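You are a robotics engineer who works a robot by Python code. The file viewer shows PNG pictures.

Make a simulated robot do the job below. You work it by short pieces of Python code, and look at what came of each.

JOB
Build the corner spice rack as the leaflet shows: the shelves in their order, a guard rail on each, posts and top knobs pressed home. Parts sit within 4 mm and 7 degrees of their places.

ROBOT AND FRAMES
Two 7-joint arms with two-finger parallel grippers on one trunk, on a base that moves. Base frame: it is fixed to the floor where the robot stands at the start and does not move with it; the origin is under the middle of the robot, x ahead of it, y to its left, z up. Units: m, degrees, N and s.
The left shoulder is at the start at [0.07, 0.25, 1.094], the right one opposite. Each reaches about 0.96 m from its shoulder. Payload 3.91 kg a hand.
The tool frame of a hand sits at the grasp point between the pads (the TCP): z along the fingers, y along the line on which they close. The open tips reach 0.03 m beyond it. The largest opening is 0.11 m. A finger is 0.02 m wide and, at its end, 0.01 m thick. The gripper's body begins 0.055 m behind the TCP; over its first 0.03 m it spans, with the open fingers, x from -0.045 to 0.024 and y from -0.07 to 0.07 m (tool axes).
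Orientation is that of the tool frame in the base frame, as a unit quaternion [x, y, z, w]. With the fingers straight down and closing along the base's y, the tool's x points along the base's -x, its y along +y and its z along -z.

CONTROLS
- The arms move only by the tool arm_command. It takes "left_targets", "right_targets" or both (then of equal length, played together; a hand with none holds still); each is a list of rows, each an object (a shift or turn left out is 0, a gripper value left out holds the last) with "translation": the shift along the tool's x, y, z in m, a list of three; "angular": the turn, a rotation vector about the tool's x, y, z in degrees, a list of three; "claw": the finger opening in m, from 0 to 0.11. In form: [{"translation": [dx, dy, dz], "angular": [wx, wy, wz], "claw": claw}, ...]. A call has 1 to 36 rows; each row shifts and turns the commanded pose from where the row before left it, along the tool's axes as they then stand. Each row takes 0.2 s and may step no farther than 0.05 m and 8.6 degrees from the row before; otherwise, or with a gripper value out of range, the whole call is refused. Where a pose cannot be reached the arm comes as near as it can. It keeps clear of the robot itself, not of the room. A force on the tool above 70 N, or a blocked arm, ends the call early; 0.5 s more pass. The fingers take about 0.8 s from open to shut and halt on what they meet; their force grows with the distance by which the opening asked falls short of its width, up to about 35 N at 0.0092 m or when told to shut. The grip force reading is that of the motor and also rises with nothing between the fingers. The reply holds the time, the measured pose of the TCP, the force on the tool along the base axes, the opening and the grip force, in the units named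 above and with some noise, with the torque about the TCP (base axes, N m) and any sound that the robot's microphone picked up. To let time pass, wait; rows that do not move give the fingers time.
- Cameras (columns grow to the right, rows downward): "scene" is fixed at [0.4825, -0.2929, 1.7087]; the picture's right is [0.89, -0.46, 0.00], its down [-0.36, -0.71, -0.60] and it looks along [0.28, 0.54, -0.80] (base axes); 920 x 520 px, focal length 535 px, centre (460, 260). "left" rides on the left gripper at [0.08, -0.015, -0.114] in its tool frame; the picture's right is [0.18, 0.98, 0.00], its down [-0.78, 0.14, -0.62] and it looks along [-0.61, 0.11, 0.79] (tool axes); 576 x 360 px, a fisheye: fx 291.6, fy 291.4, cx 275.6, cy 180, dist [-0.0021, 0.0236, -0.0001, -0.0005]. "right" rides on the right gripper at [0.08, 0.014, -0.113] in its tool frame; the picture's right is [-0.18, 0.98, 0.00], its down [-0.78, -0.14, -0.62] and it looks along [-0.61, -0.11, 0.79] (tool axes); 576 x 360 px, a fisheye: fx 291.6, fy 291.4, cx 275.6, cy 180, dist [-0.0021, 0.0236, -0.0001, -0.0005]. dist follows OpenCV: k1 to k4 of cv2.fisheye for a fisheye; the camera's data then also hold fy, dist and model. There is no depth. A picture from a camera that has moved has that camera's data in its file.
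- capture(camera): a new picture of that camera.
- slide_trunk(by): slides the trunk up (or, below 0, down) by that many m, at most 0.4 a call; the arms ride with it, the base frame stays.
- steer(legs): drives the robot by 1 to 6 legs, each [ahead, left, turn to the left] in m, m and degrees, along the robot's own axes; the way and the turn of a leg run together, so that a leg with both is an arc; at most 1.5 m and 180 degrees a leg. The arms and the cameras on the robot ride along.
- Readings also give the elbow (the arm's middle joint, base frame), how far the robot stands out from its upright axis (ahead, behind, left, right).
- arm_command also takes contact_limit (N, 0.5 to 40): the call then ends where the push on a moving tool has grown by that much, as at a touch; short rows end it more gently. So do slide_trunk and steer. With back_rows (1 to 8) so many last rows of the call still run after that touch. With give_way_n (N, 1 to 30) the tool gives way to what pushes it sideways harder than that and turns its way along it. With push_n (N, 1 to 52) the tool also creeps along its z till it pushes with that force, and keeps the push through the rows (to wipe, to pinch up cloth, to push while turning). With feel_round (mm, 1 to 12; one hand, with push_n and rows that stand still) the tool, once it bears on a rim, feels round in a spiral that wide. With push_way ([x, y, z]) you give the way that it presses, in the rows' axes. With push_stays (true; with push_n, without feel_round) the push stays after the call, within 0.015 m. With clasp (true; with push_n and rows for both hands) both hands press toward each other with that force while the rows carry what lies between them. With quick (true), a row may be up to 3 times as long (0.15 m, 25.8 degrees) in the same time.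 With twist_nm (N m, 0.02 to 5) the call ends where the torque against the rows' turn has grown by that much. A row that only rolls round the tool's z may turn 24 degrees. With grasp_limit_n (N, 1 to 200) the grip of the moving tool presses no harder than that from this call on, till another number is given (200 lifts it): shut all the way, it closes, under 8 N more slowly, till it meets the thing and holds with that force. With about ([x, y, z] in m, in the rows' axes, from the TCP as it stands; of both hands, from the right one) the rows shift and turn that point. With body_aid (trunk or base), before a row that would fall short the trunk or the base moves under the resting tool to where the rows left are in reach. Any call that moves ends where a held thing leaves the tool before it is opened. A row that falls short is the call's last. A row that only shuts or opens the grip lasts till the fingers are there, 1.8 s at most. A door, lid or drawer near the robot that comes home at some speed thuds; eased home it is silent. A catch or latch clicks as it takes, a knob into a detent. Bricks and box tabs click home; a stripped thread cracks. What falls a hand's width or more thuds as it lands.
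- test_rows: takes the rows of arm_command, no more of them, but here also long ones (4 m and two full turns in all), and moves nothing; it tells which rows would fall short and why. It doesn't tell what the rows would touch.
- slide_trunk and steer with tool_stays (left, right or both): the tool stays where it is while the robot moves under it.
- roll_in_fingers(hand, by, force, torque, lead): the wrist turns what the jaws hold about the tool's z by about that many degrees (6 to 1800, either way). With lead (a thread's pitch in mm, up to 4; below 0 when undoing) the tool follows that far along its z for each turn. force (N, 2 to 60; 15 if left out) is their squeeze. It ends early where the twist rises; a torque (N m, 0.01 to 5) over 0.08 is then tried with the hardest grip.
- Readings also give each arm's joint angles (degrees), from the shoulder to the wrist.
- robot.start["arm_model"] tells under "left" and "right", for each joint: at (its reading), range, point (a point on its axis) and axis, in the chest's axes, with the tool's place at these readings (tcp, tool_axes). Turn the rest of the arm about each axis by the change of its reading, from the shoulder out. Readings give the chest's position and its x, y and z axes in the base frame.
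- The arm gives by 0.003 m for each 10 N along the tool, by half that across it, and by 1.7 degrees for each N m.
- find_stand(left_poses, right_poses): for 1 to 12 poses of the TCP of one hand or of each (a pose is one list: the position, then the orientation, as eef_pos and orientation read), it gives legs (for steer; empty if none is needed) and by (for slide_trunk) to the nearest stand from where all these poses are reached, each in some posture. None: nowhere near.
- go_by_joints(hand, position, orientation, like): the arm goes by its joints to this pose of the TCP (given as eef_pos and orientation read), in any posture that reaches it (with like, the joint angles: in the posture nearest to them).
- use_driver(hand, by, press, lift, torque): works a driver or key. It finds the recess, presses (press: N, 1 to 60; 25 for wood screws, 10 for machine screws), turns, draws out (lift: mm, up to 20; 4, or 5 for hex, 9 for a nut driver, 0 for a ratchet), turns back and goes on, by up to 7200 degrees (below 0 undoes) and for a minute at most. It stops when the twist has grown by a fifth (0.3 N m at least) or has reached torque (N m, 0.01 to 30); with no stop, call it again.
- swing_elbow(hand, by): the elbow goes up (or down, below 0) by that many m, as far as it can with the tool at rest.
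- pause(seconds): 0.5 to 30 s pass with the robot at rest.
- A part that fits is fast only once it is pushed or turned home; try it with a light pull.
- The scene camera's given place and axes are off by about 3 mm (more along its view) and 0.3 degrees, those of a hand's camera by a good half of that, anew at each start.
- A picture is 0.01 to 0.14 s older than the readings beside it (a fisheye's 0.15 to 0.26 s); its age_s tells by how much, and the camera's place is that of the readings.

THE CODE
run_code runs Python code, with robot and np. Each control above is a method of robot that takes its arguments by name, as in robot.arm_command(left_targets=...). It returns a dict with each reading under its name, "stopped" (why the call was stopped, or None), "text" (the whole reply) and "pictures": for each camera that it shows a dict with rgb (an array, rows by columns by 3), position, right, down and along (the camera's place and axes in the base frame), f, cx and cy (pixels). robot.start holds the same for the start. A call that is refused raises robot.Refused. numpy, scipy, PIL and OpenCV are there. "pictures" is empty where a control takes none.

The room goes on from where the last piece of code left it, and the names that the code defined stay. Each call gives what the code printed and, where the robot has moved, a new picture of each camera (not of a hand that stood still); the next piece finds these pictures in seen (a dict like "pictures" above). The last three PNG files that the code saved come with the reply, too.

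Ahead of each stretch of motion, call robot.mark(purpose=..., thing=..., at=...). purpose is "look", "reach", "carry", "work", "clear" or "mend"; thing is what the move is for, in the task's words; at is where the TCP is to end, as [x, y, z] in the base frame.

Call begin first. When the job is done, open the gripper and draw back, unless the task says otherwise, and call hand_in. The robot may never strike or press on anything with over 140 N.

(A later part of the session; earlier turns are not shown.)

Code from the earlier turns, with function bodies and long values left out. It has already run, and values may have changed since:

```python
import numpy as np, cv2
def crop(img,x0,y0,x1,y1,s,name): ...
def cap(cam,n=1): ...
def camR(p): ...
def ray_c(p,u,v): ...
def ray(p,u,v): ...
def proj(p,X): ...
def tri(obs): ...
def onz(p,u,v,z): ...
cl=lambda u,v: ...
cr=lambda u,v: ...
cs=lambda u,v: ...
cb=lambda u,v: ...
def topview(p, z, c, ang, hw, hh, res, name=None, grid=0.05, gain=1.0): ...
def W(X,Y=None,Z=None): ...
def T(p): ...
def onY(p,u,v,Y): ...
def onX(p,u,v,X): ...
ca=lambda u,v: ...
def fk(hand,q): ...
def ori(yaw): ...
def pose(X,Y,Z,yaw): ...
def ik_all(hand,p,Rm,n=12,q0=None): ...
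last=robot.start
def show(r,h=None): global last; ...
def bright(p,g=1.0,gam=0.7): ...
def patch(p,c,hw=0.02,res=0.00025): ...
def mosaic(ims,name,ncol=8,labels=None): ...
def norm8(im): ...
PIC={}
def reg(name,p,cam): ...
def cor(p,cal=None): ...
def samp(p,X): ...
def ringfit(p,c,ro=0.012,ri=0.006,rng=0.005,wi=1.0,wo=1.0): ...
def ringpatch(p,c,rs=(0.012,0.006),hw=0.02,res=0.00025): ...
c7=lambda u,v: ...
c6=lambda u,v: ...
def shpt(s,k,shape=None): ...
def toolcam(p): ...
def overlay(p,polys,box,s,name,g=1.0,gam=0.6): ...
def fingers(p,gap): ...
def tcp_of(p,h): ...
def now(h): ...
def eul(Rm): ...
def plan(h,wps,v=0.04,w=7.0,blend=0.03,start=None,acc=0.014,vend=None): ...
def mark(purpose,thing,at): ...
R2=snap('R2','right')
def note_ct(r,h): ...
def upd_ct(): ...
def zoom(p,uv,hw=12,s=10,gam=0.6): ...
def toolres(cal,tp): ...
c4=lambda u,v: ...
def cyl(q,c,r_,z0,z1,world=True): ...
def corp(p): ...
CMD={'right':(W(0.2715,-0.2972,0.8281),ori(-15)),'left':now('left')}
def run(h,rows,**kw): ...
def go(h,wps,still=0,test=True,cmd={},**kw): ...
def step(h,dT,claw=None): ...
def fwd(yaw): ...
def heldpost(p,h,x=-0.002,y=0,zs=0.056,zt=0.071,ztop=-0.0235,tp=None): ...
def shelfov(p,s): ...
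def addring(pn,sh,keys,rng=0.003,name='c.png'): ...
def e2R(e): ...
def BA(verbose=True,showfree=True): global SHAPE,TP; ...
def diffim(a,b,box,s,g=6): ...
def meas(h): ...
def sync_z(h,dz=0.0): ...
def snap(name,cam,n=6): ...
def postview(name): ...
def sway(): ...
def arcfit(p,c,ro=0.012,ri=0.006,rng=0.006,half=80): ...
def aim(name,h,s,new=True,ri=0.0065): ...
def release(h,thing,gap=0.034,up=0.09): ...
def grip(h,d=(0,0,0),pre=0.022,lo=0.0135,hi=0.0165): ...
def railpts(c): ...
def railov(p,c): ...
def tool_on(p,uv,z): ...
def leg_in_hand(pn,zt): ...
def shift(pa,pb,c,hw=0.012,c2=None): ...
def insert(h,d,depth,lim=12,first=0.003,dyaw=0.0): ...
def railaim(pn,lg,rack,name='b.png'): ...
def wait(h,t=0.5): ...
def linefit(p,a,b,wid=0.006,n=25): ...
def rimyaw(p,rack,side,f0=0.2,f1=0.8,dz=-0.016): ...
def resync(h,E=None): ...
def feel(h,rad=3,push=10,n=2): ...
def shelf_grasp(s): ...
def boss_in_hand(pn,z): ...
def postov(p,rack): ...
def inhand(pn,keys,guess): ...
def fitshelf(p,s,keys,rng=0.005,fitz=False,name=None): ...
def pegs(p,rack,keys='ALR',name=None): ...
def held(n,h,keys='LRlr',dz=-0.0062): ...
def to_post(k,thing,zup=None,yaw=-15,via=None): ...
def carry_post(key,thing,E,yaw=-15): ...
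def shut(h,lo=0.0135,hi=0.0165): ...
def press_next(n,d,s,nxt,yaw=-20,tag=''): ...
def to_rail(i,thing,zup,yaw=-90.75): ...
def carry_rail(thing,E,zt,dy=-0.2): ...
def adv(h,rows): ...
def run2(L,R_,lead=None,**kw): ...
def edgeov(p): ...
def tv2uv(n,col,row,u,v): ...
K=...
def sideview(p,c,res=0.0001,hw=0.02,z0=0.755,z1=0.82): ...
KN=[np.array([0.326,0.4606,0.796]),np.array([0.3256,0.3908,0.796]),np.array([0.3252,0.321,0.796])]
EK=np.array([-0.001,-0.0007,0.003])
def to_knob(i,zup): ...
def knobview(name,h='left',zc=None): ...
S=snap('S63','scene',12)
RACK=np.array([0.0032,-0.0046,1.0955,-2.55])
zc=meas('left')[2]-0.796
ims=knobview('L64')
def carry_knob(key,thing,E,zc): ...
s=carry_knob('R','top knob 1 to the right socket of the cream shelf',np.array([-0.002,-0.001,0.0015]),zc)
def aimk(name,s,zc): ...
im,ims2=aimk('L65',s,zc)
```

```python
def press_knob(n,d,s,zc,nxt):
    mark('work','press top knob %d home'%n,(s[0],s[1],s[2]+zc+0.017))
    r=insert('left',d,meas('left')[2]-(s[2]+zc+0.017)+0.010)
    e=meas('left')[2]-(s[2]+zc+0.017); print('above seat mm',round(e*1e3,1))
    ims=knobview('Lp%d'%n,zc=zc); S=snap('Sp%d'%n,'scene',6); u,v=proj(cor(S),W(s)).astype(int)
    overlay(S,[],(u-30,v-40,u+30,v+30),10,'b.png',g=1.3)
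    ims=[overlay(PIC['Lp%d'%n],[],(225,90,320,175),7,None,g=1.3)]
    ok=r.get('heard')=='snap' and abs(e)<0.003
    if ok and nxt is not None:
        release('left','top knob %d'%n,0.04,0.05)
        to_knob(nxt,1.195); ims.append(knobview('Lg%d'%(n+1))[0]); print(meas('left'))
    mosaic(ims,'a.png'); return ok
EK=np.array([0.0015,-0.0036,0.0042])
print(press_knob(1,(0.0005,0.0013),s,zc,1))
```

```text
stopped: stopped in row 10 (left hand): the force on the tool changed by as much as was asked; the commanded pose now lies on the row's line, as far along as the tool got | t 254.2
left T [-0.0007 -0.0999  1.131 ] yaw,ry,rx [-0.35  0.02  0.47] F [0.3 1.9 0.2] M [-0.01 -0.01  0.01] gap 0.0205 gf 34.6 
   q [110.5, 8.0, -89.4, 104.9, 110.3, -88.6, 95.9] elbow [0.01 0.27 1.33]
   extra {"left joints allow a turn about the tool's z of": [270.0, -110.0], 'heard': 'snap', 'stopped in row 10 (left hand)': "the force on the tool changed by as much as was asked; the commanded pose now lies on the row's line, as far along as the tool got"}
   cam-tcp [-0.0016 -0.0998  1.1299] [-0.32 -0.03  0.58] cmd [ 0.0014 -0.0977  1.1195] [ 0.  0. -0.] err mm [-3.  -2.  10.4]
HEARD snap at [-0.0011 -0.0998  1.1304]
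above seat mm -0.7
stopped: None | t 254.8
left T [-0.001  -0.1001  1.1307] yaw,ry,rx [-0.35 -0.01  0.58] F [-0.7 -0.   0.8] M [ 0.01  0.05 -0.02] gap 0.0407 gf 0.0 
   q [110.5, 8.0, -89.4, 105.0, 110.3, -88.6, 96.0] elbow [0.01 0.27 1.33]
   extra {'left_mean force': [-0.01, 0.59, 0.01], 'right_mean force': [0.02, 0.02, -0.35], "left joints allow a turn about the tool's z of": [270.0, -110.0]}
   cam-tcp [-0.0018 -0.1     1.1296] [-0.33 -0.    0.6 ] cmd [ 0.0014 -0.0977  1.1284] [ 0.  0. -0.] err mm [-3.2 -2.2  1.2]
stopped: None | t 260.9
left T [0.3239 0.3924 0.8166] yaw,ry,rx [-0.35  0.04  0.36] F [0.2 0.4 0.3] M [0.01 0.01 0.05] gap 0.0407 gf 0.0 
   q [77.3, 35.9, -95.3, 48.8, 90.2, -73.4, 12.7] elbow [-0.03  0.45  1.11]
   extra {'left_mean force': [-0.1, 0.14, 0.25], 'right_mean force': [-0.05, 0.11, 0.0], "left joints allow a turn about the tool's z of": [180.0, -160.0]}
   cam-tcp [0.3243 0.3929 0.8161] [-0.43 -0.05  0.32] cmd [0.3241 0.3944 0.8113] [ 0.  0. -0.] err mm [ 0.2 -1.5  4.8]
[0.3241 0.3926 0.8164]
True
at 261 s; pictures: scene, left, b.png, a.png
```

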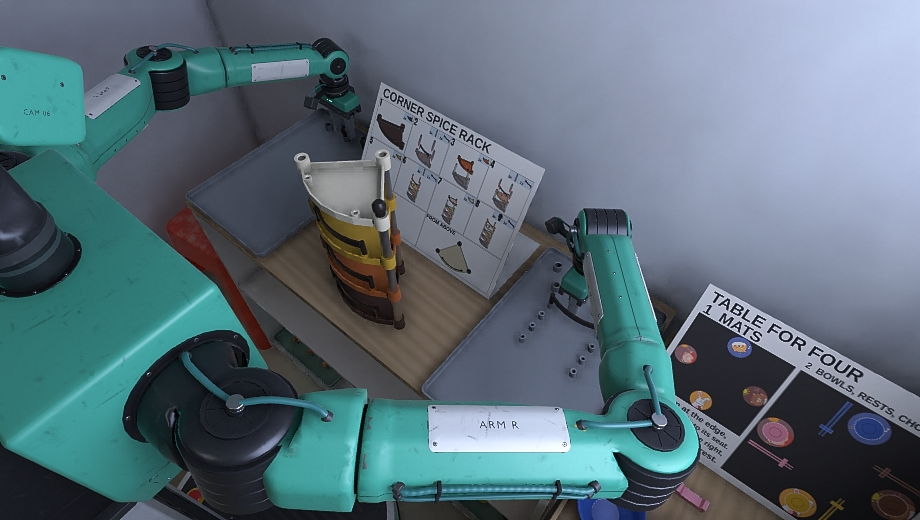

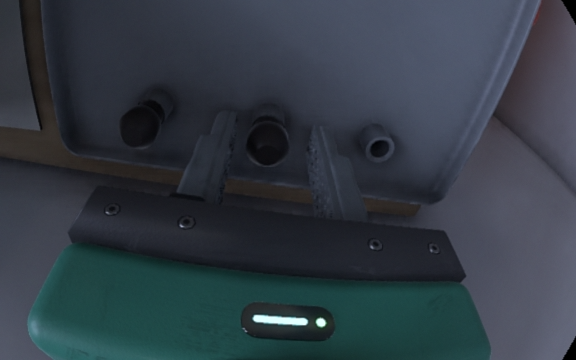

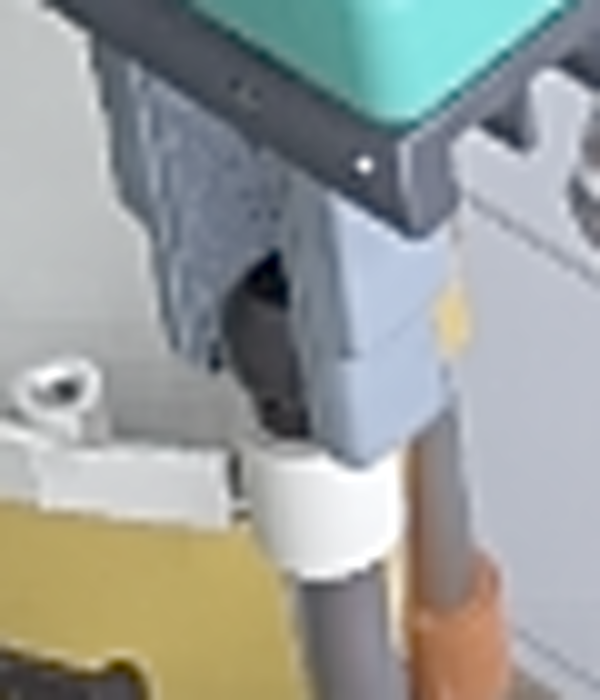

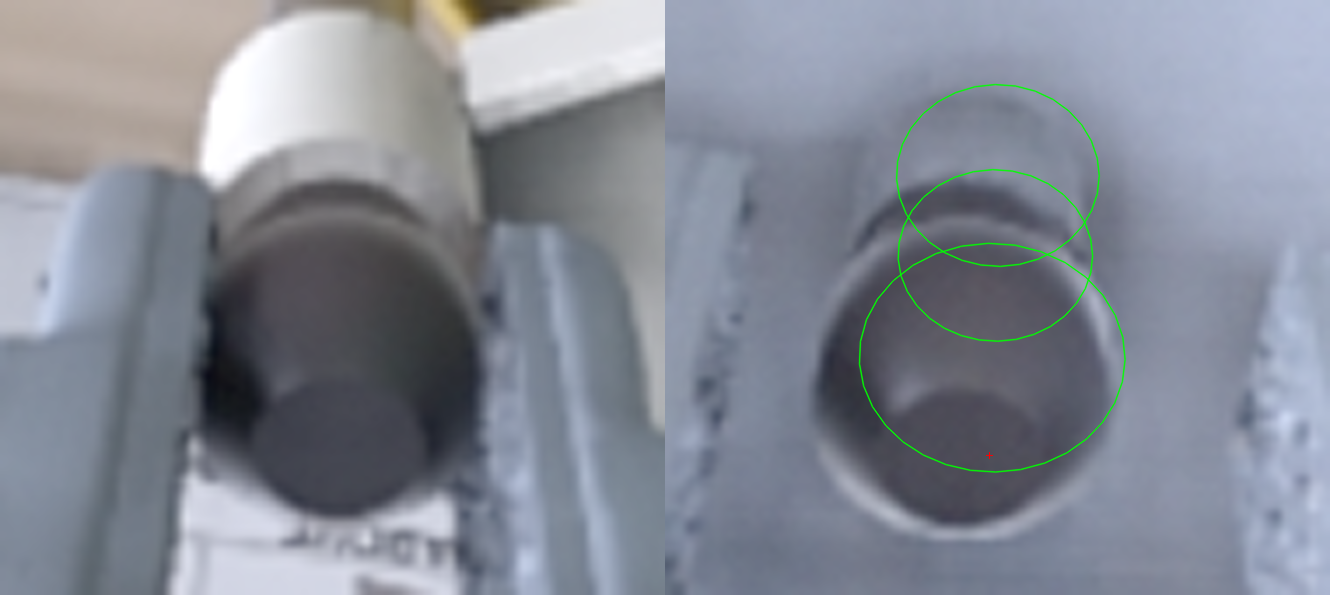

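```python
r=run('left',[{'translation':[-0.0008,-0.0015,0.0005],'claw':0.034},{'translation':[-0.0004,-0.0008,0.0005],'claw':0.028},{'claw':0.0}])
assert 0.017<last['left_finger_gap']<0.024
zc=meas('left')[2]-0.796; print(meas('left'),zc); ims=knobview('L66')
s=carry_knob('A','top knob 2 to the corner socket of the cream shelf',np.array([-0.0015,-0.002,0.0015]),zc)
im,ims2=aimk('L67',s,zc); mosaic([ims[0],im],'a.png',2)
```

```text
stopped: None | t 261.9
left T [0.3261 0.3892 0.8153] yaw,ry,rx [-0.46  0.26  0.41] F [ 0.2 -0.6  0.3] M [-0.02  0.01 -0.03] gap 0.0206 gf 35.1 
   q [77.2, 35.2, -95.2, 47.9, 90.2, -73.6, 12.4] elbow [-0.03  0.45  1.11]
   extra {"left joints allow a turn about the tool's z of": [180.0, -160.0]}
   cam-tcp [0.3254 0.3908 0.8146] [-0.35  0.14  0.35] cmd [0.3253 0.3921 0.8103] [ 0.  0. -0.] err mm [ 0.1 -1.3  4.3]
[0.3258 0.39   0.815 ] 0.018954958714491488
stopped: None | t 267.8
left T [ 0.0981 -0.0111  1.1584] yaw,ry,rx [-0.35  0.26  0.41] F [ 0.3 -0.3 -0.3] M [-0.02 -0.    0.01] gap 0.0206 gf 35.0 
   q [108.8, 19.4, -88.7, 97.9, 108.5, -95.2, 78.8] elbow [0.   0.35 1.31]
   extra {'left_mean force': [-0.1, -0.05, 0.03], 'right_mean force': [-0.24, 0.11, 0.13], "left joints allow a turn about the tool's z of": [250.0, -130.0]}
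   cam-tcp [ 0.0982 -0.0096  1.1579] [-0.34  0.04  0.43] cmd [ 0.1001 -0.0069  1.156 ] [ 0.  0. -0.] err mm [-2.  -2.8  1.9]
L67 socket [ 0.0987 -0.0072  1.0955] expected [ 0.0986 -0.0089  1.0955] axis [ 0.098  -0.01    1.1131] move mm [0.7 2.8]
at 268 s; pictures: scene, left, a.png
```

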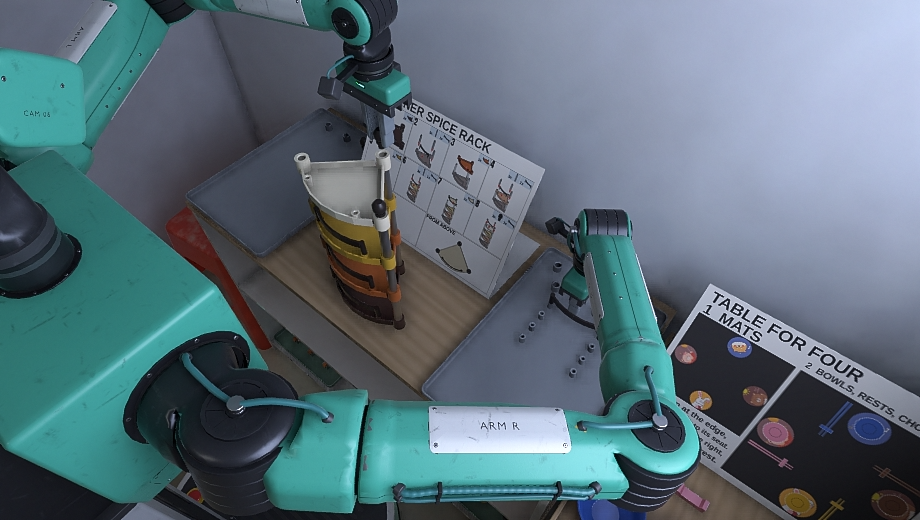

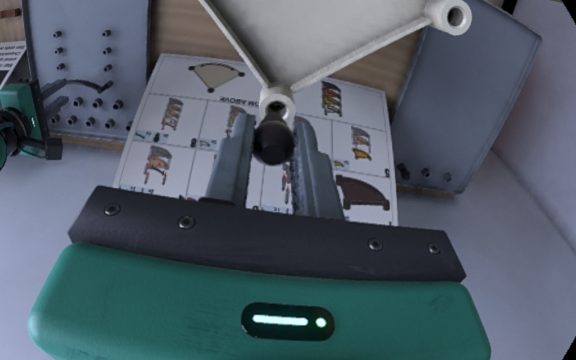

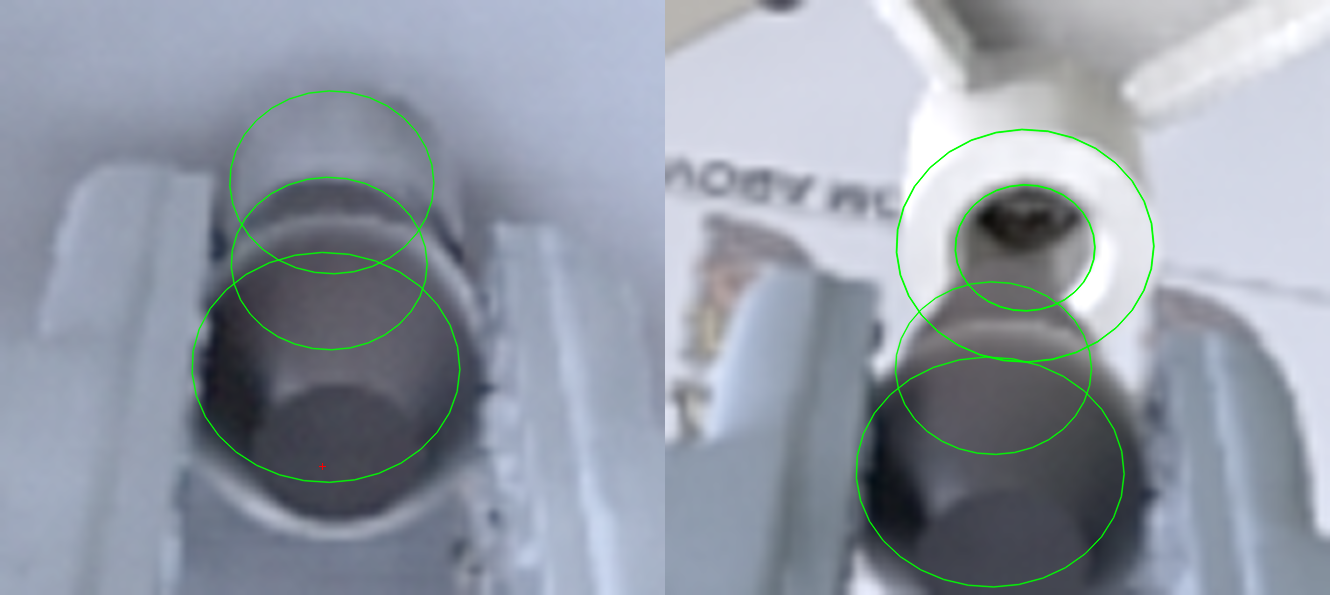

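```python
EK=np.array([0.0,-0.0015,0.0048]); KN[2]=np.array([0.3255,0.3203,0.796])
print(press_knob(2,(0.0003,0.0017),s,zc,2))
```

```text
stopped: stopped in row 10 (left hand): the force on the tool changed by as much as was asked; the commanded pose now lies on the row's line, as far along as the tool got | t 270.5
left T [ 0.0987 -0.0078  1.1311] yaw,ry,rx [-0.35  0.13  0.5 ] F [ 0.4  0.5 -0.1] M [-0.   -0.05  0.01] gap 0.0206 gf 34.6 
   q [106.4, 20.1, -89.7, 99.8, 106.0, -93.5, 79.3] elbow [0.01 0.35 1.3 ]
   extra {"left joints allow a turn about the tool's z of": [250.0, -130.0], 'heard': 'snap', 'stopped in row 10 (left hand)': "the force on the tool changed by as much as was asked; the commanded pose now lies on the row's line, as far along as the tool got"}
   cam-tcp [ 0.0975 -0.0072  1.1303] [-0.47  0.16  0.35] cmd [ 0.1004 -0.0052  1.1193] [ 0.  0. -0.] err mm [-3.  -2.1 11.1]
HEARD snap at [ 0.0981 -0.0075  1.1307]
above seat mm -0.7
stopped: None | t 271.0
left T [ 0.0995 -0.0072  1.1294] yaw,ry,rx [-0.35  0.26  0.41] F [ 0.  -0.7  0.2] M [-0.02  0.01  0.  ] gap 0.0407 gf 0.0 
   q [106.3, 20.2, -89.8, 99.8, 106.0, -93.4, 79.3] elbow [0.   0.35 1.3 ]
   extra {'left_mean force': [0.14, -0.51, -0.05], 'right_mean force': [0.3, -0.09, 0.01], "left joints allow a turn about the tool's z of": [250.0, -130.0]}
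   cam-tcp [ 0.0988 -0.0071  1.1297] [-0.42  0.14  0.51] cmd [ 0.1004 -0.0052  1.1287] [ 0.  0. -0.] err mm [-1.6 -1.9  1. ]
stopped: None | t 276.3
left T [0.3253 0.3203 0.814 ] yaw,ry,rx [-0.35  0.26  0.41] F [ 0.7 -0.6  0.4] M [ 0.01 -0.02  0.03] gap 0.0407 gf 0.0 
   q [78.1, 31.9, -97.2, 52.6, 89.7, -73.2, 20.7] elbow [-0.02  0.43  1.12]
   extra {'left_mean force': [-0.03, 0.18, 0.17], 'right_mean force': [0.11, -0.06, 0.01], "left joints allow a turn about the tool's z of": [190.0, -150.0]}
   cam-tcp [0.326  0.3219 0.8141] [-0.37  0.2   0.42] cmd [0.3255 0.3218 0.8107] [ 0.  0. -0.] err mm [0.5 0.1 3.4]
[0.3256 0.3211 0.814 ]
True
at 276 s; pictures: scene, left, b.png, a.png
```

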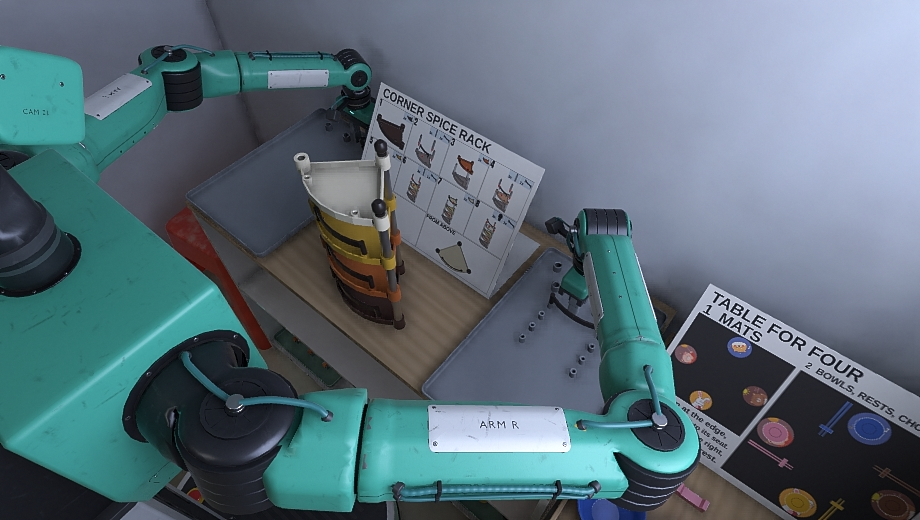

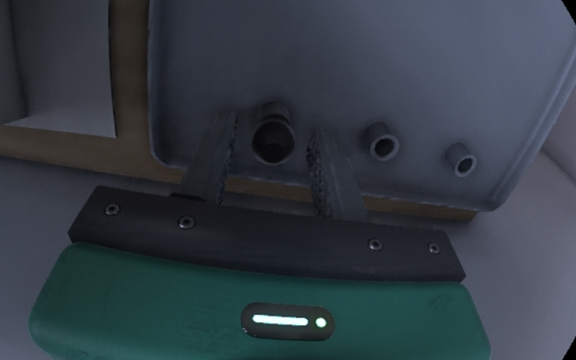

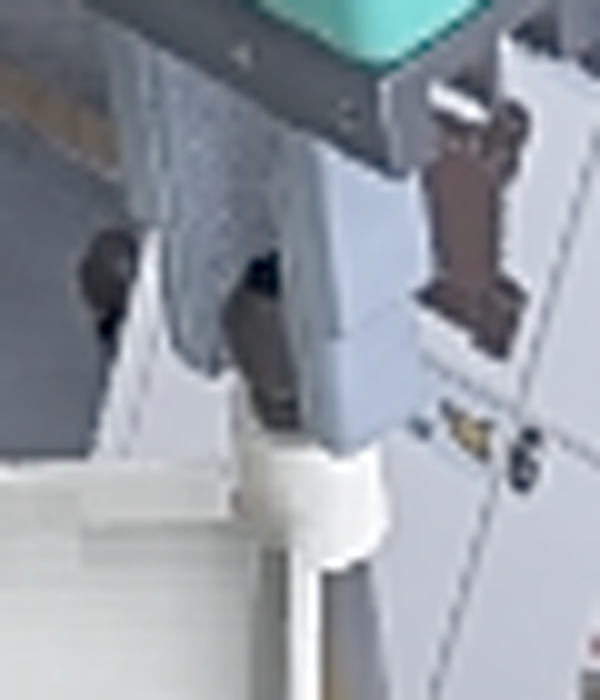

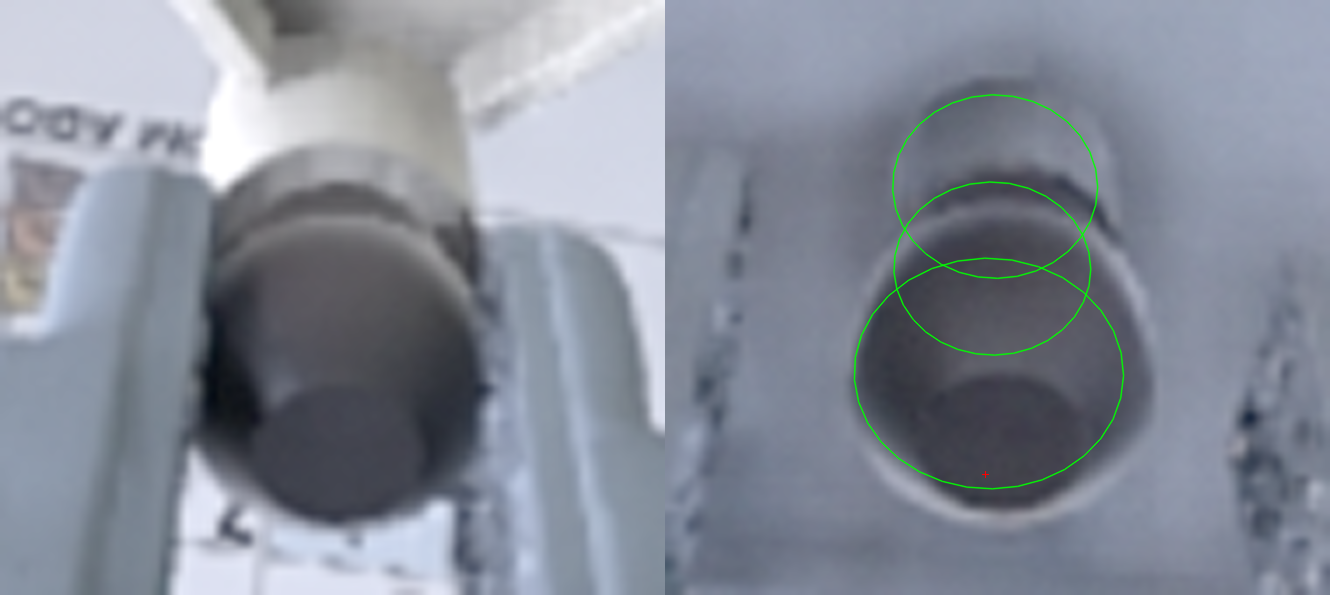

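```python
shut('left',0.017,0.024)
zc=meas('left')[2]-0.796; print(meas('left'),zc); ims=knobview('L68')
s=carry_knob('L','top knob 3 to the left socket of the cream shelf',np.array([-0.002,-0.0038,0.0015]),zc)
im,ims2=aimk('L69',s,zc); mosaic([ims[0],im],'a.png',2)
```

```text
stopped: None | t 276.9
left T [0.3251 0.3203 0.8139] yaw,ry,rx [-0.35  0.26  0.41] F [ 0.1 -0.6  0.9] M [-0.02  0.01 -0.01] gap 0.0205 gf 34.5 
   q [78.1, 31.9, -97.2, 52.6, 89.7, -73.3, 20.7] elbow [-0.02  0.43  1.12]
   extra {'left_mean force': [0.06, 0.26, -0.12], 'right_mean force': [0.5, -0.21, -0.18], "left joints allow a turn about the tool's z of": [190.0, -150.0]}
   cam-tcp [0.3258 0.3218 0.814 ] [-0.36  0.26  0.44] cmd [0.3255 0.3218 0.8107] [ 0.  0. -0.] err mm [0.3 0.  3.3]
grasp at [0.3254 0.3211 0.8139]
[0.3254 0.3211 0.8139] 0.017946267576936403
stopped: None | t 281.8
left T [0.0096 0.0912 1.1591] yaw,ry,rx [-0.35  0.24  0.52] F [ 0.3 -0.   0.4] M [-0.01  0.01  0.02] gap 0.0205 gf 35.9 
   q [111.2, 36.5, -86.7, 120.0, 112.8, -95.4, 84.2] elbow [-0.05  0.45  1.31]
   extra {'left_mean force': [-0.09, 0.16, -0.04], 'right_mean force': [-0.38, 0.27, 0.18], "left joints allow a turn about the tool's z of": [260.0, -120.0]}
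   cam-tcp [0.0094 0.0913 1.1586] [-0.35  0.27  0.4 ] cmd [0.0095 0.0946 1.1549] [ 0.  0. -0.] err mm [-0.  -3.3  3.6]
L69 socket [0.0076 0.0926 1.0955] expected [0.0075 0.0908 1.0955] axis [0.0093 0.0916 1.1138] move mm [-1.7  1. ]
at 282 s; pictures: scene, left, a.png
```

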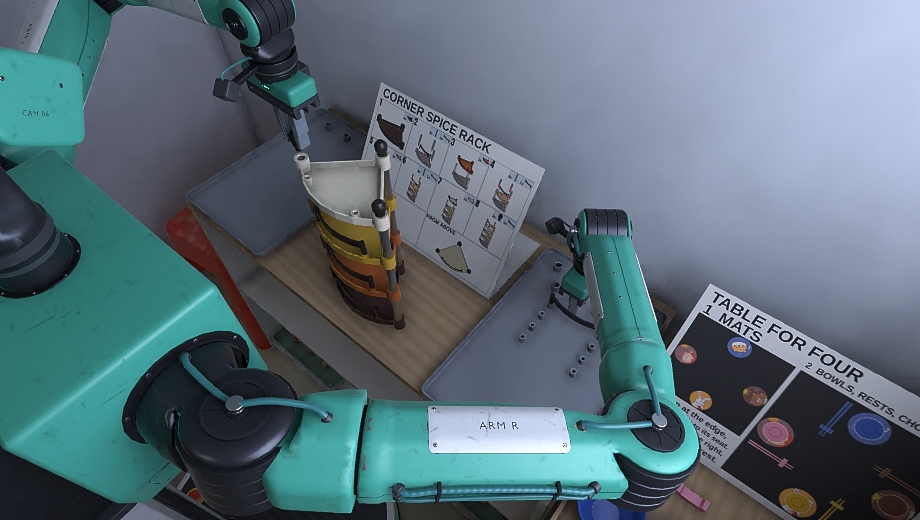

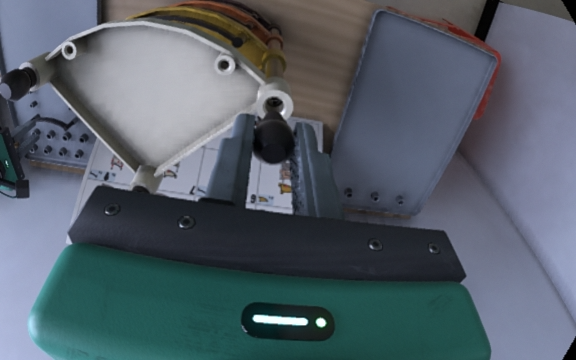

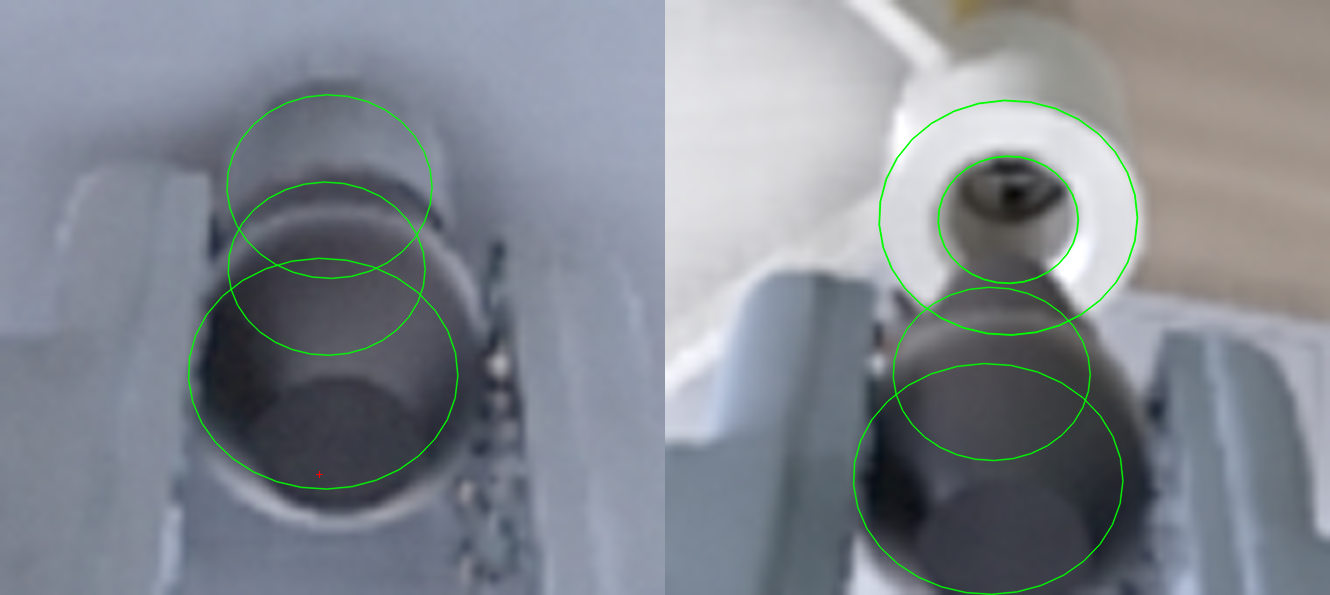

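```python
ok=press_knob(3,(-0.0014,0.0),s,zc,None); print(ok)
if ok:
    release('left','top knob 3',0.045,0.05)
    p=snap('R70','right'); lg,c2=leg_in_hand('R70',meas('right')[2]-0.8097); print(meas('right'),lg,c2)
    c=T(CMD['left'][0])
    L=plan('left',[((c[0],c[1],1.195),0),((0.04,0.24,1.19),0,0.07),((0.10,0.40,1.12),0,0.09)],start=CMD['left'],blend=[0.03,0.06],v=0.04,vend=0.012)
    c=T(CMD['right'][0]); t=c+np.array([np.clip(lg[1]-0.013,-0.003,0.003),np.clip(lg[0]-0.059,-0.003,0.003),0.822-meas('right')[2]]); print(t-c)
    R_=plan('right',[((t[0],t[1],t[2]+0.03),-90.4),(t,-90.4)],start=CMD['right'],v=0.02,acc=0.008,vend=0.006)+[{}]*2
    mark('reach','guard rail 4 (right hand), as the left hand draws back',(0.2097,-0.3736,0.822))
    r=run2(L+[{}],R_,lead='left')
    p=snap('R71','right'); print(meas('right'),leg_in_hand('R71',meas('right')[2]-0.8097))
    S=snap('S71','scene',10); print(fitshelf(S,RACK,'lr'))
    overlay(S,[],(280,125,420,270),7,'c.png',g=1.3)
```

```text
stopped: stopped in row 10 (left hand): the force on the tool changed by as much as was asked; the commanded pose now lies on the row's line, as far along as the tool got | t 284.3
left T [0.0053 0.0915 1.1319] yaw,ry,rx [-0.46 -0.1   0.45] F [ 0.9 -0.3  0.5] M [-0.02 -0.04  0.01] gap 0.0205 gf 35.0 
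   q [108.7, 37.0, -88.0, 122.4, 109.4, -93.4, 85.4] elbow [-0.05  0.46  1.3 ]
   extra {"left joints allow a turn about the tool's z of": [260.0, -90.0], 'heard': 'snap', 'stopped in row 10 (left hand)': "the force on the tool changed by as much as was asked; the commanded pose now lies on the row's line, as far along as the tool got"}
   cam-tcp [0.0057 0.0913 1.1308] [-0.43 -0.05  0.42] cmd [0.0081 0.0946 1.1165] [ 0.  0. -0.] err mm [-2.3 -3.3 14.2]
HEARD snap at [0.0055 0.0914 1.1313]
above seat mm 0.9
True
stopped: None | t 284.8
left T [0.0045 0.0923 1.1308] yaw,ry,rx [-0.46  0.01  0.47] F [-0.6 -0.6  0.1] M [ 0.04  0.02 -0.02] gap 0.0454 gf 0.1 
   q [108.7, 36.9, -88.0, 122.5, 109.5, -93.4, 85.5] elbow [-0.05  0.46  1.3 ]
   extra {'left_mean force': [-0.2, 0.15, 0.17], 'right_mean force': [0.27, 0.18, 0.28], "left joints allow a turn about the tool's z of": [260.0, -90.0]}
   cam-tcp [0.0048 0.093  1.1305] [-0.38 -0.05  0.52] cmd [0.0081 0.0946 1.1292] [ 0.  0. -0.] err mm [-3.3 -1.7  1.3]
[ 0.2093 -0.3749  0.8744] [0.0586 0.0124 0.0647] [ 0.2225 -0.3166  0.8096]
[-0.0006 -0.0004 -0.0524]
stopped: None | t 289.0
left T [0.1002 0.3977 1.1229] yaw,ry,rx [-0.46 -0.07  0.34] F [-0.6  0.2 -0.9] M [ 0.02  0.04 -0.01] gap 0.0906 gf 0.0 
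   q [104.7, 69.1, -88.8, 105.8, 98.9, -102.7, 36.9] elbow [-0.2   0.6   1.23]
right T [ 0.2091 -0.373   0.823 ] yaw,ry,rx [-90.74  -0.06  -0.1 ] F [-0.4 -0.5 -0.2] M [0.   0.01 0.  ] gap 0.0215 gf 0.1 
   q [74.4, 51.0, -92.6, 85.0, -99.0, 74.4, -53.5] elbow [-0.09 -0.57  1.12]
   extra {"left joints allow a turn about the tool's z of": [210.0, -130.0], "right joints allow a turn about the tool's z of": [230.0, -110.0]}
left meas [0.0997 0.3973 1.1233] err mm [-0.3 -2.7  3.3] cmd eul [ 0.  0. -0.]
right meas [ 0.2092 -0.3736  0.8231] err mm [-1.9 -2.6  2. ] cmd eul [-90.4   0.   -0. ]
[ 0.2092 -0.3736  0.8231] (array([0.0582, 0.0134, 0.0134]), array([ 0.2234, -0.3156,  0.8096]))
(array([ 0.0029, -0.0052,  1.0955, -2.6046]), 0.03)
at 289 s; pictures: scene, right, left, b.png, a.png, c.png
```

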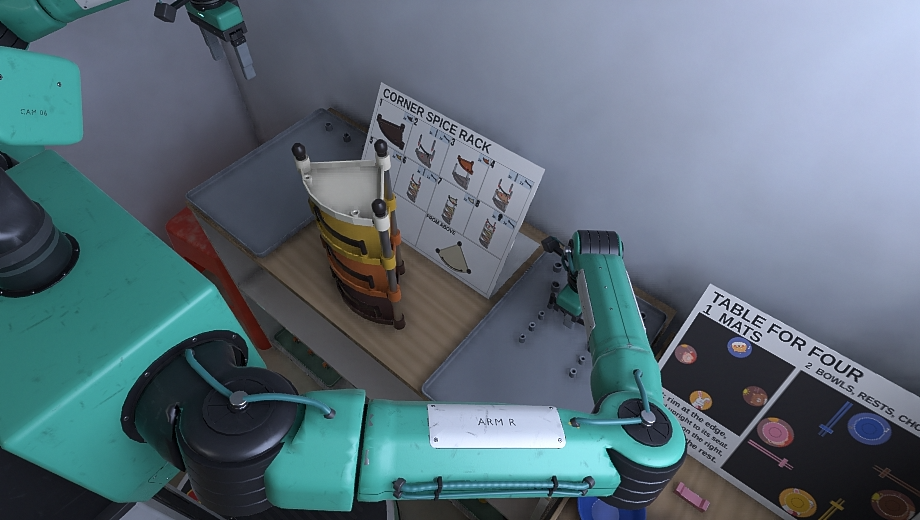

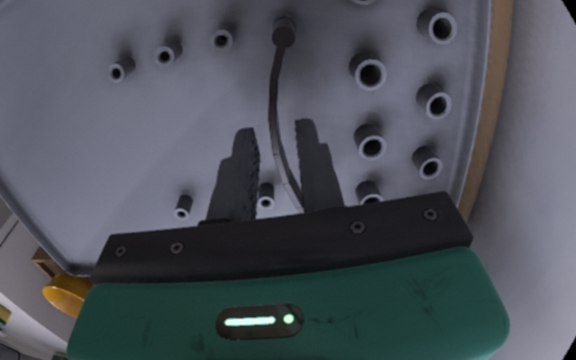

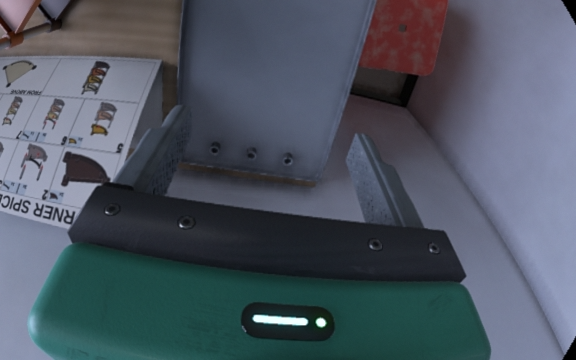

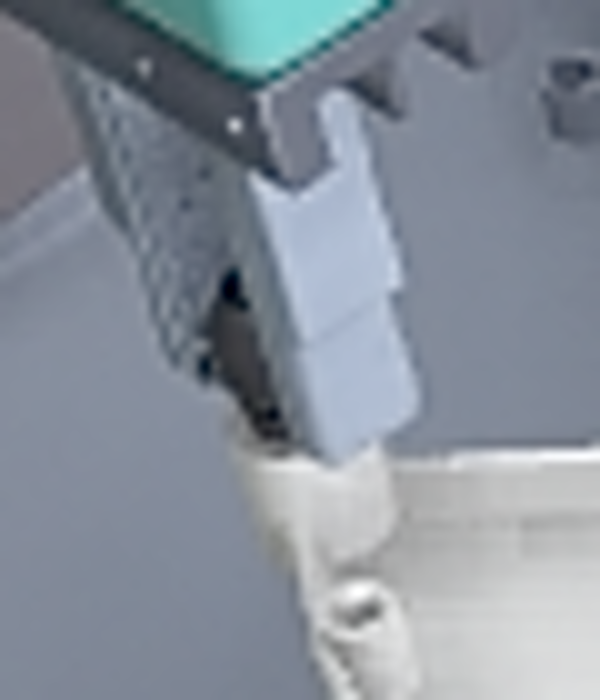

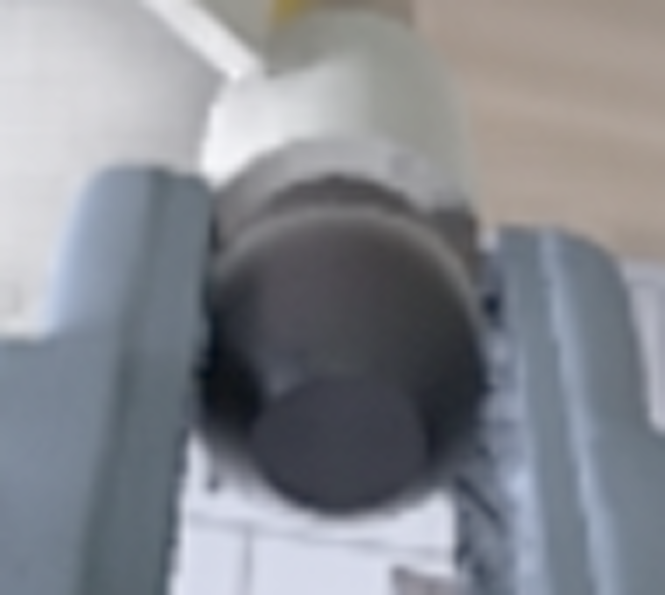

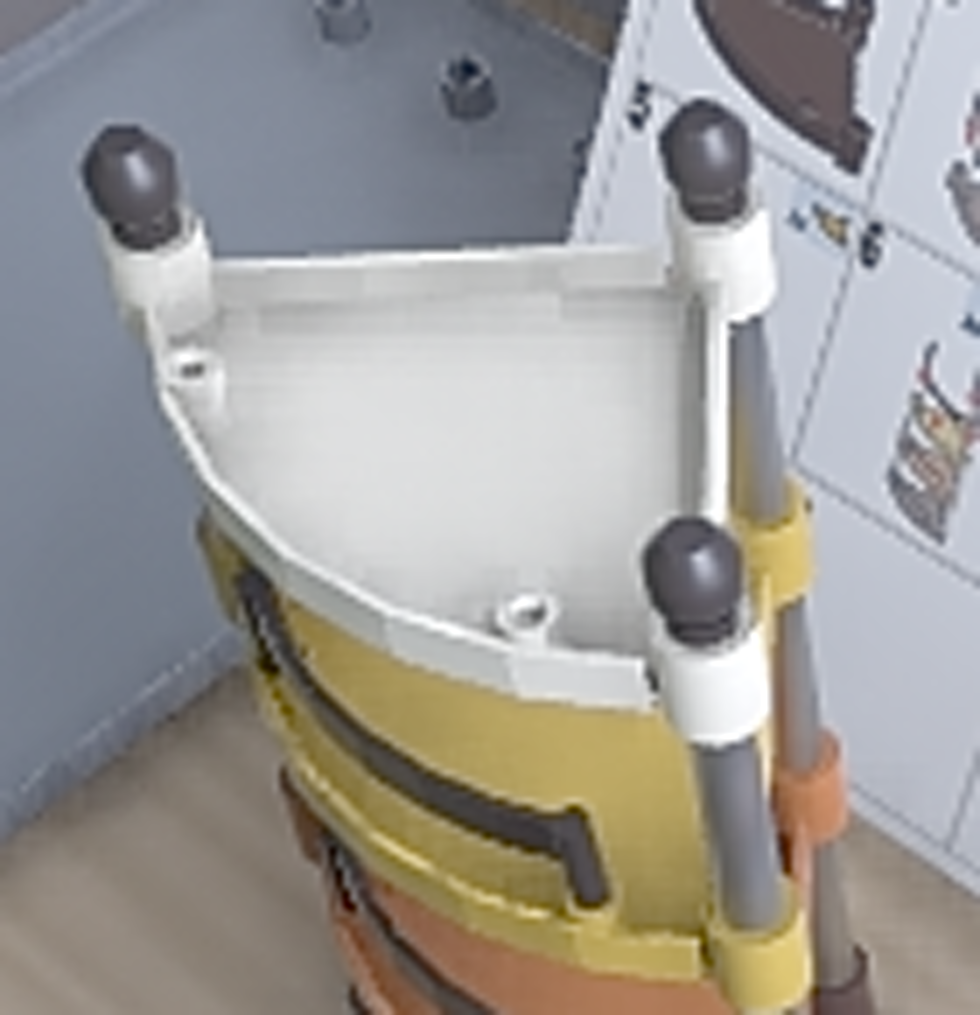

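```python
RACK=np.array([0.0027,-0.0045,1.0955,-2.6])
r=run('right',[step('right',(0.0,-0.0004,-0.0003),0.014),{'claw':0.0}]); assert 0.002<last['right_finger_gap']<0.006
zt=meas('right')[2]-0.8097; print('zt',zt)
g=carry_rail('guard rail 4 to the cream shelf',np.array([-0.0028,-0.0022,0.0]),zt,dy=-0.1)
wait('right')
p=snap('R72','right'); lg,_=leg_in_hand('R72',zt); print(meas('right'),lg,eul(tcp_of(p,'right')[1]))
print('rack yaw',rimyaw(p,RACK,'L',0.15,0.7,-0.012),rimyaw(p,RACK,'R',0.2,0.7,-0.012))
railaim('R72',lg,RACK); S=snap('S72','scene',10)
P_,Rm=tcp_of(p,'right'); rc=np.r_[T(P_+Rm@np.array([lg[0]-0.0587,0.0141,zt])),eul(Rm)[0]+90+(0.0141-lg[1])*976]
box=(335,172,370,222)
mosaic([overlay(S,railov(S,rc)+shelfov(S,RACK),box,12,None,g=1.1),overlay(S,[],box,12,None,g=1.1),overlay(PIC['S71'],shelfov(S,RACK),box,12,None,g=1.1)],'a.png')
```

```text
stopped: None | t 290.1
right T [ 0.2095 -0.3742  0.821 ] yaw,ry,rx [-90.33  -0.19  -0.29] F [ 2.  -1.3  0.5] M [ 0.02 -0.08  0.09] gap 0.0035 gf 34.9 
   q [74.3, 51.0, -92.6, 84.9, -99.2, 74.3, -53.8] elbow [-0.09 -0.57  1.12]
   extra {"right joints allow a turn about the tool's z of": [230.0, -110.0]}
   cam-tcp [ 0.2095 -0.3734  0.8215] [-90.42  -0.06  -0.2 ] cmd [ 0.2111 -0.3714  0.8208] [-90.4   0.   -0. ] err mm [-1.6 -2.   0.8]
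zt 0.011572285136585925
stopped: None | t 295.8
right T [-0.0279 -0.0027  1.1513] yaw,ry,rx [-92.56  -0.22  -0.13] F [-0.5  0.6 -0.2] M [0.04 0.01 0.  ] gap 0.0035 gf 34.8 
   q [107.8, 17.8, -82.3, 115.9, -69.2, 94.3, 12.9] elbow [ 0.02 -0.37  1.31]
   extra {'left_mean force': [-0.03, 0.07, 0.02], 'right_mean force': [-0.06, 0.05, -0.25], "right joints allow a turn about the tool's z of": [220.0, -190.0]}
   cam-tcp [-0.029  -0.0032  1.1514] [-92.57  -0.02  -0.26] cmd [-0.0279 -0.0012  1.1513] [-92.7   0.   -0. ] err mm [-1.1 -2.   0.2]
stopped: None | t 296.3
right T [-0.028  -0.0026  1.1513] yaw,ry,rx [-92.56  -0.06  -0.1 ] F [-0.7  0.7  0. ] M [-0.01  0.01 -0.02] gap 0.0035 gf 34.8 
   q [107.8, 17.8, -82.3, 115.9, -69.2, 94.3, 12.9] elbow [ 0.02 -0.37  1.31]
   extra {'left_mean force': [-0.17, -0.05, 0.14], 'right_mean force': [0.15, -0.02, -0.08]}
   meas [-0.0285 -0.0029  1.1513]
[-0.0285 -0.0029  1.1513] [0.0591 0.0142 0.0116] [-92.5639  -0.0367  -0.1835]
rack yaw -2.45 -2.45
pin [-0.0116  0.0553  1.0946] socket expected [-0.014   0.0549  1.0877] fit [-0.0142  0.0543  1.0877] move(exp) [-2.4 -0.4 -6.9] move(fit) [-2.6 -1.1 -6.9]
at 296 s; pictures: scene, right, b.png, a.png
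```

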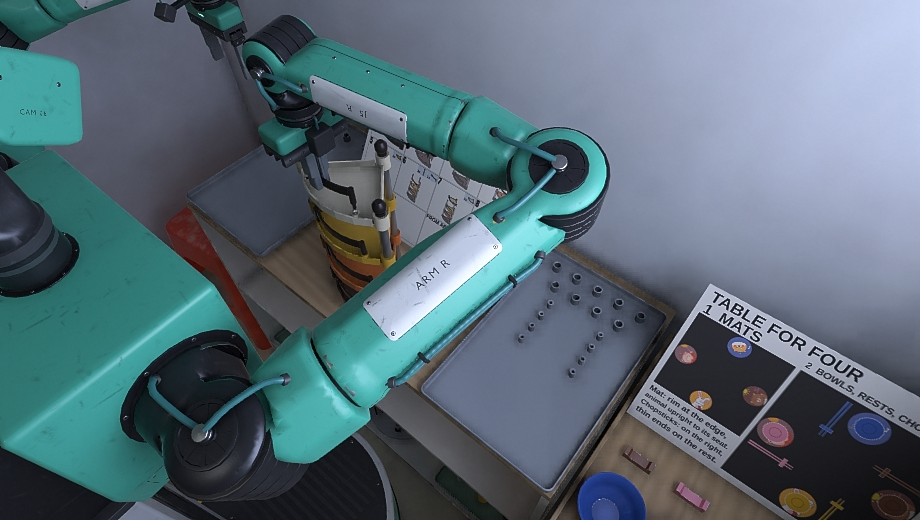

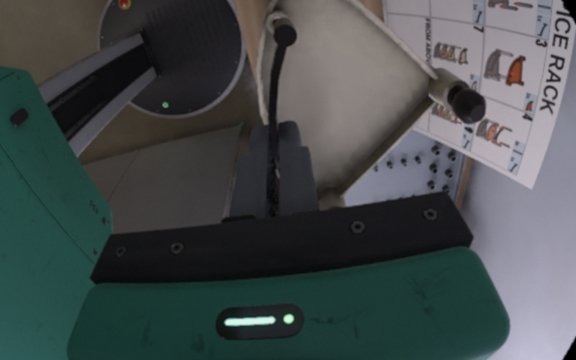

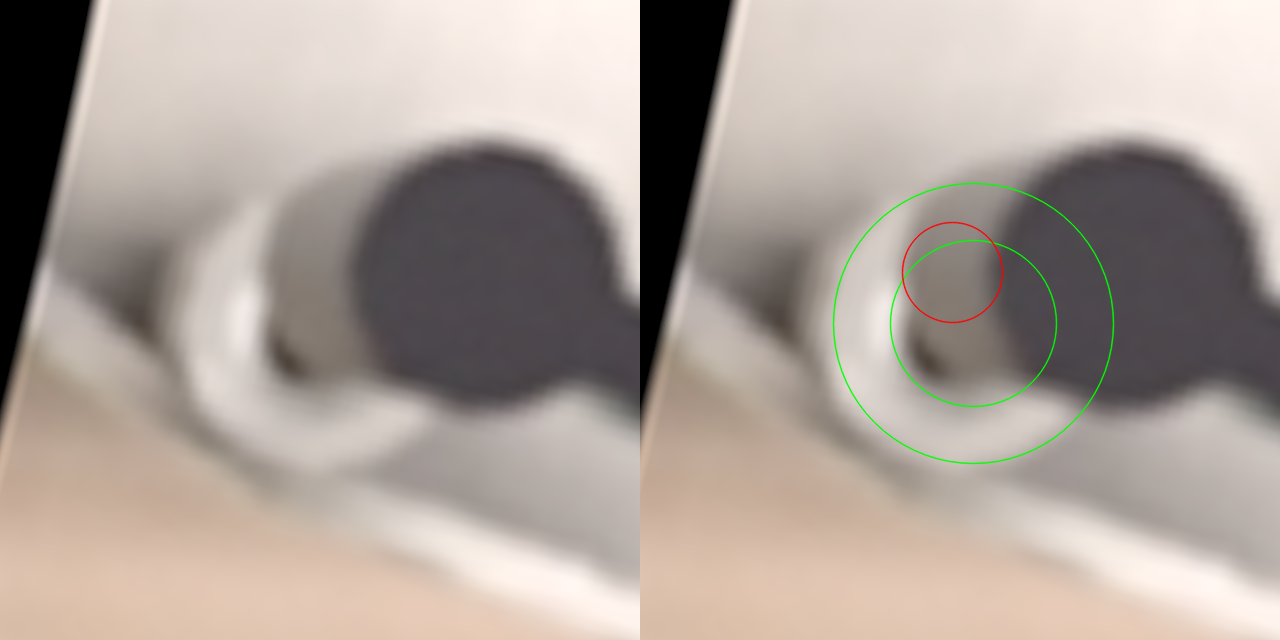

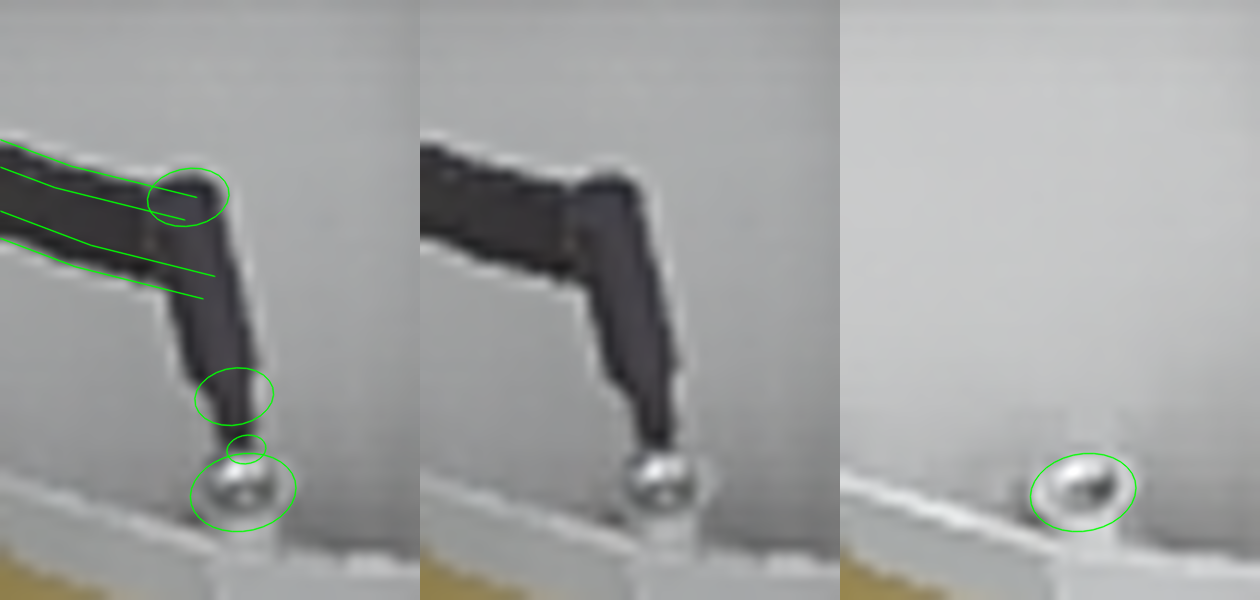

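```python
import inspect
print(g, zt, lg, T(CMD['right'][0]))
p=snap('sc_r4b','scene',4)
q=snap('hc_r4b','right',3)
from PIL import Image
Image.fromarray(np.asarray(p['rgb']).astype(np.uint8)).crop((270,110,450,340)).resize((900,1150),Image.LANCZOS).save('a.png')
Image.fromarray(np.asarray(q['rgb']).astype(np.uint8)).resize((1152,720),Image.LANCZOS).save('b.png')
```

```text
[-0.0307 -0.0034  1.1513] 0.011572285136585925 [0.0591 0.0142 0.0116] [-0.0279 -0.0012  1.1513]
at 296 s; pictures: a.png, b.png
```

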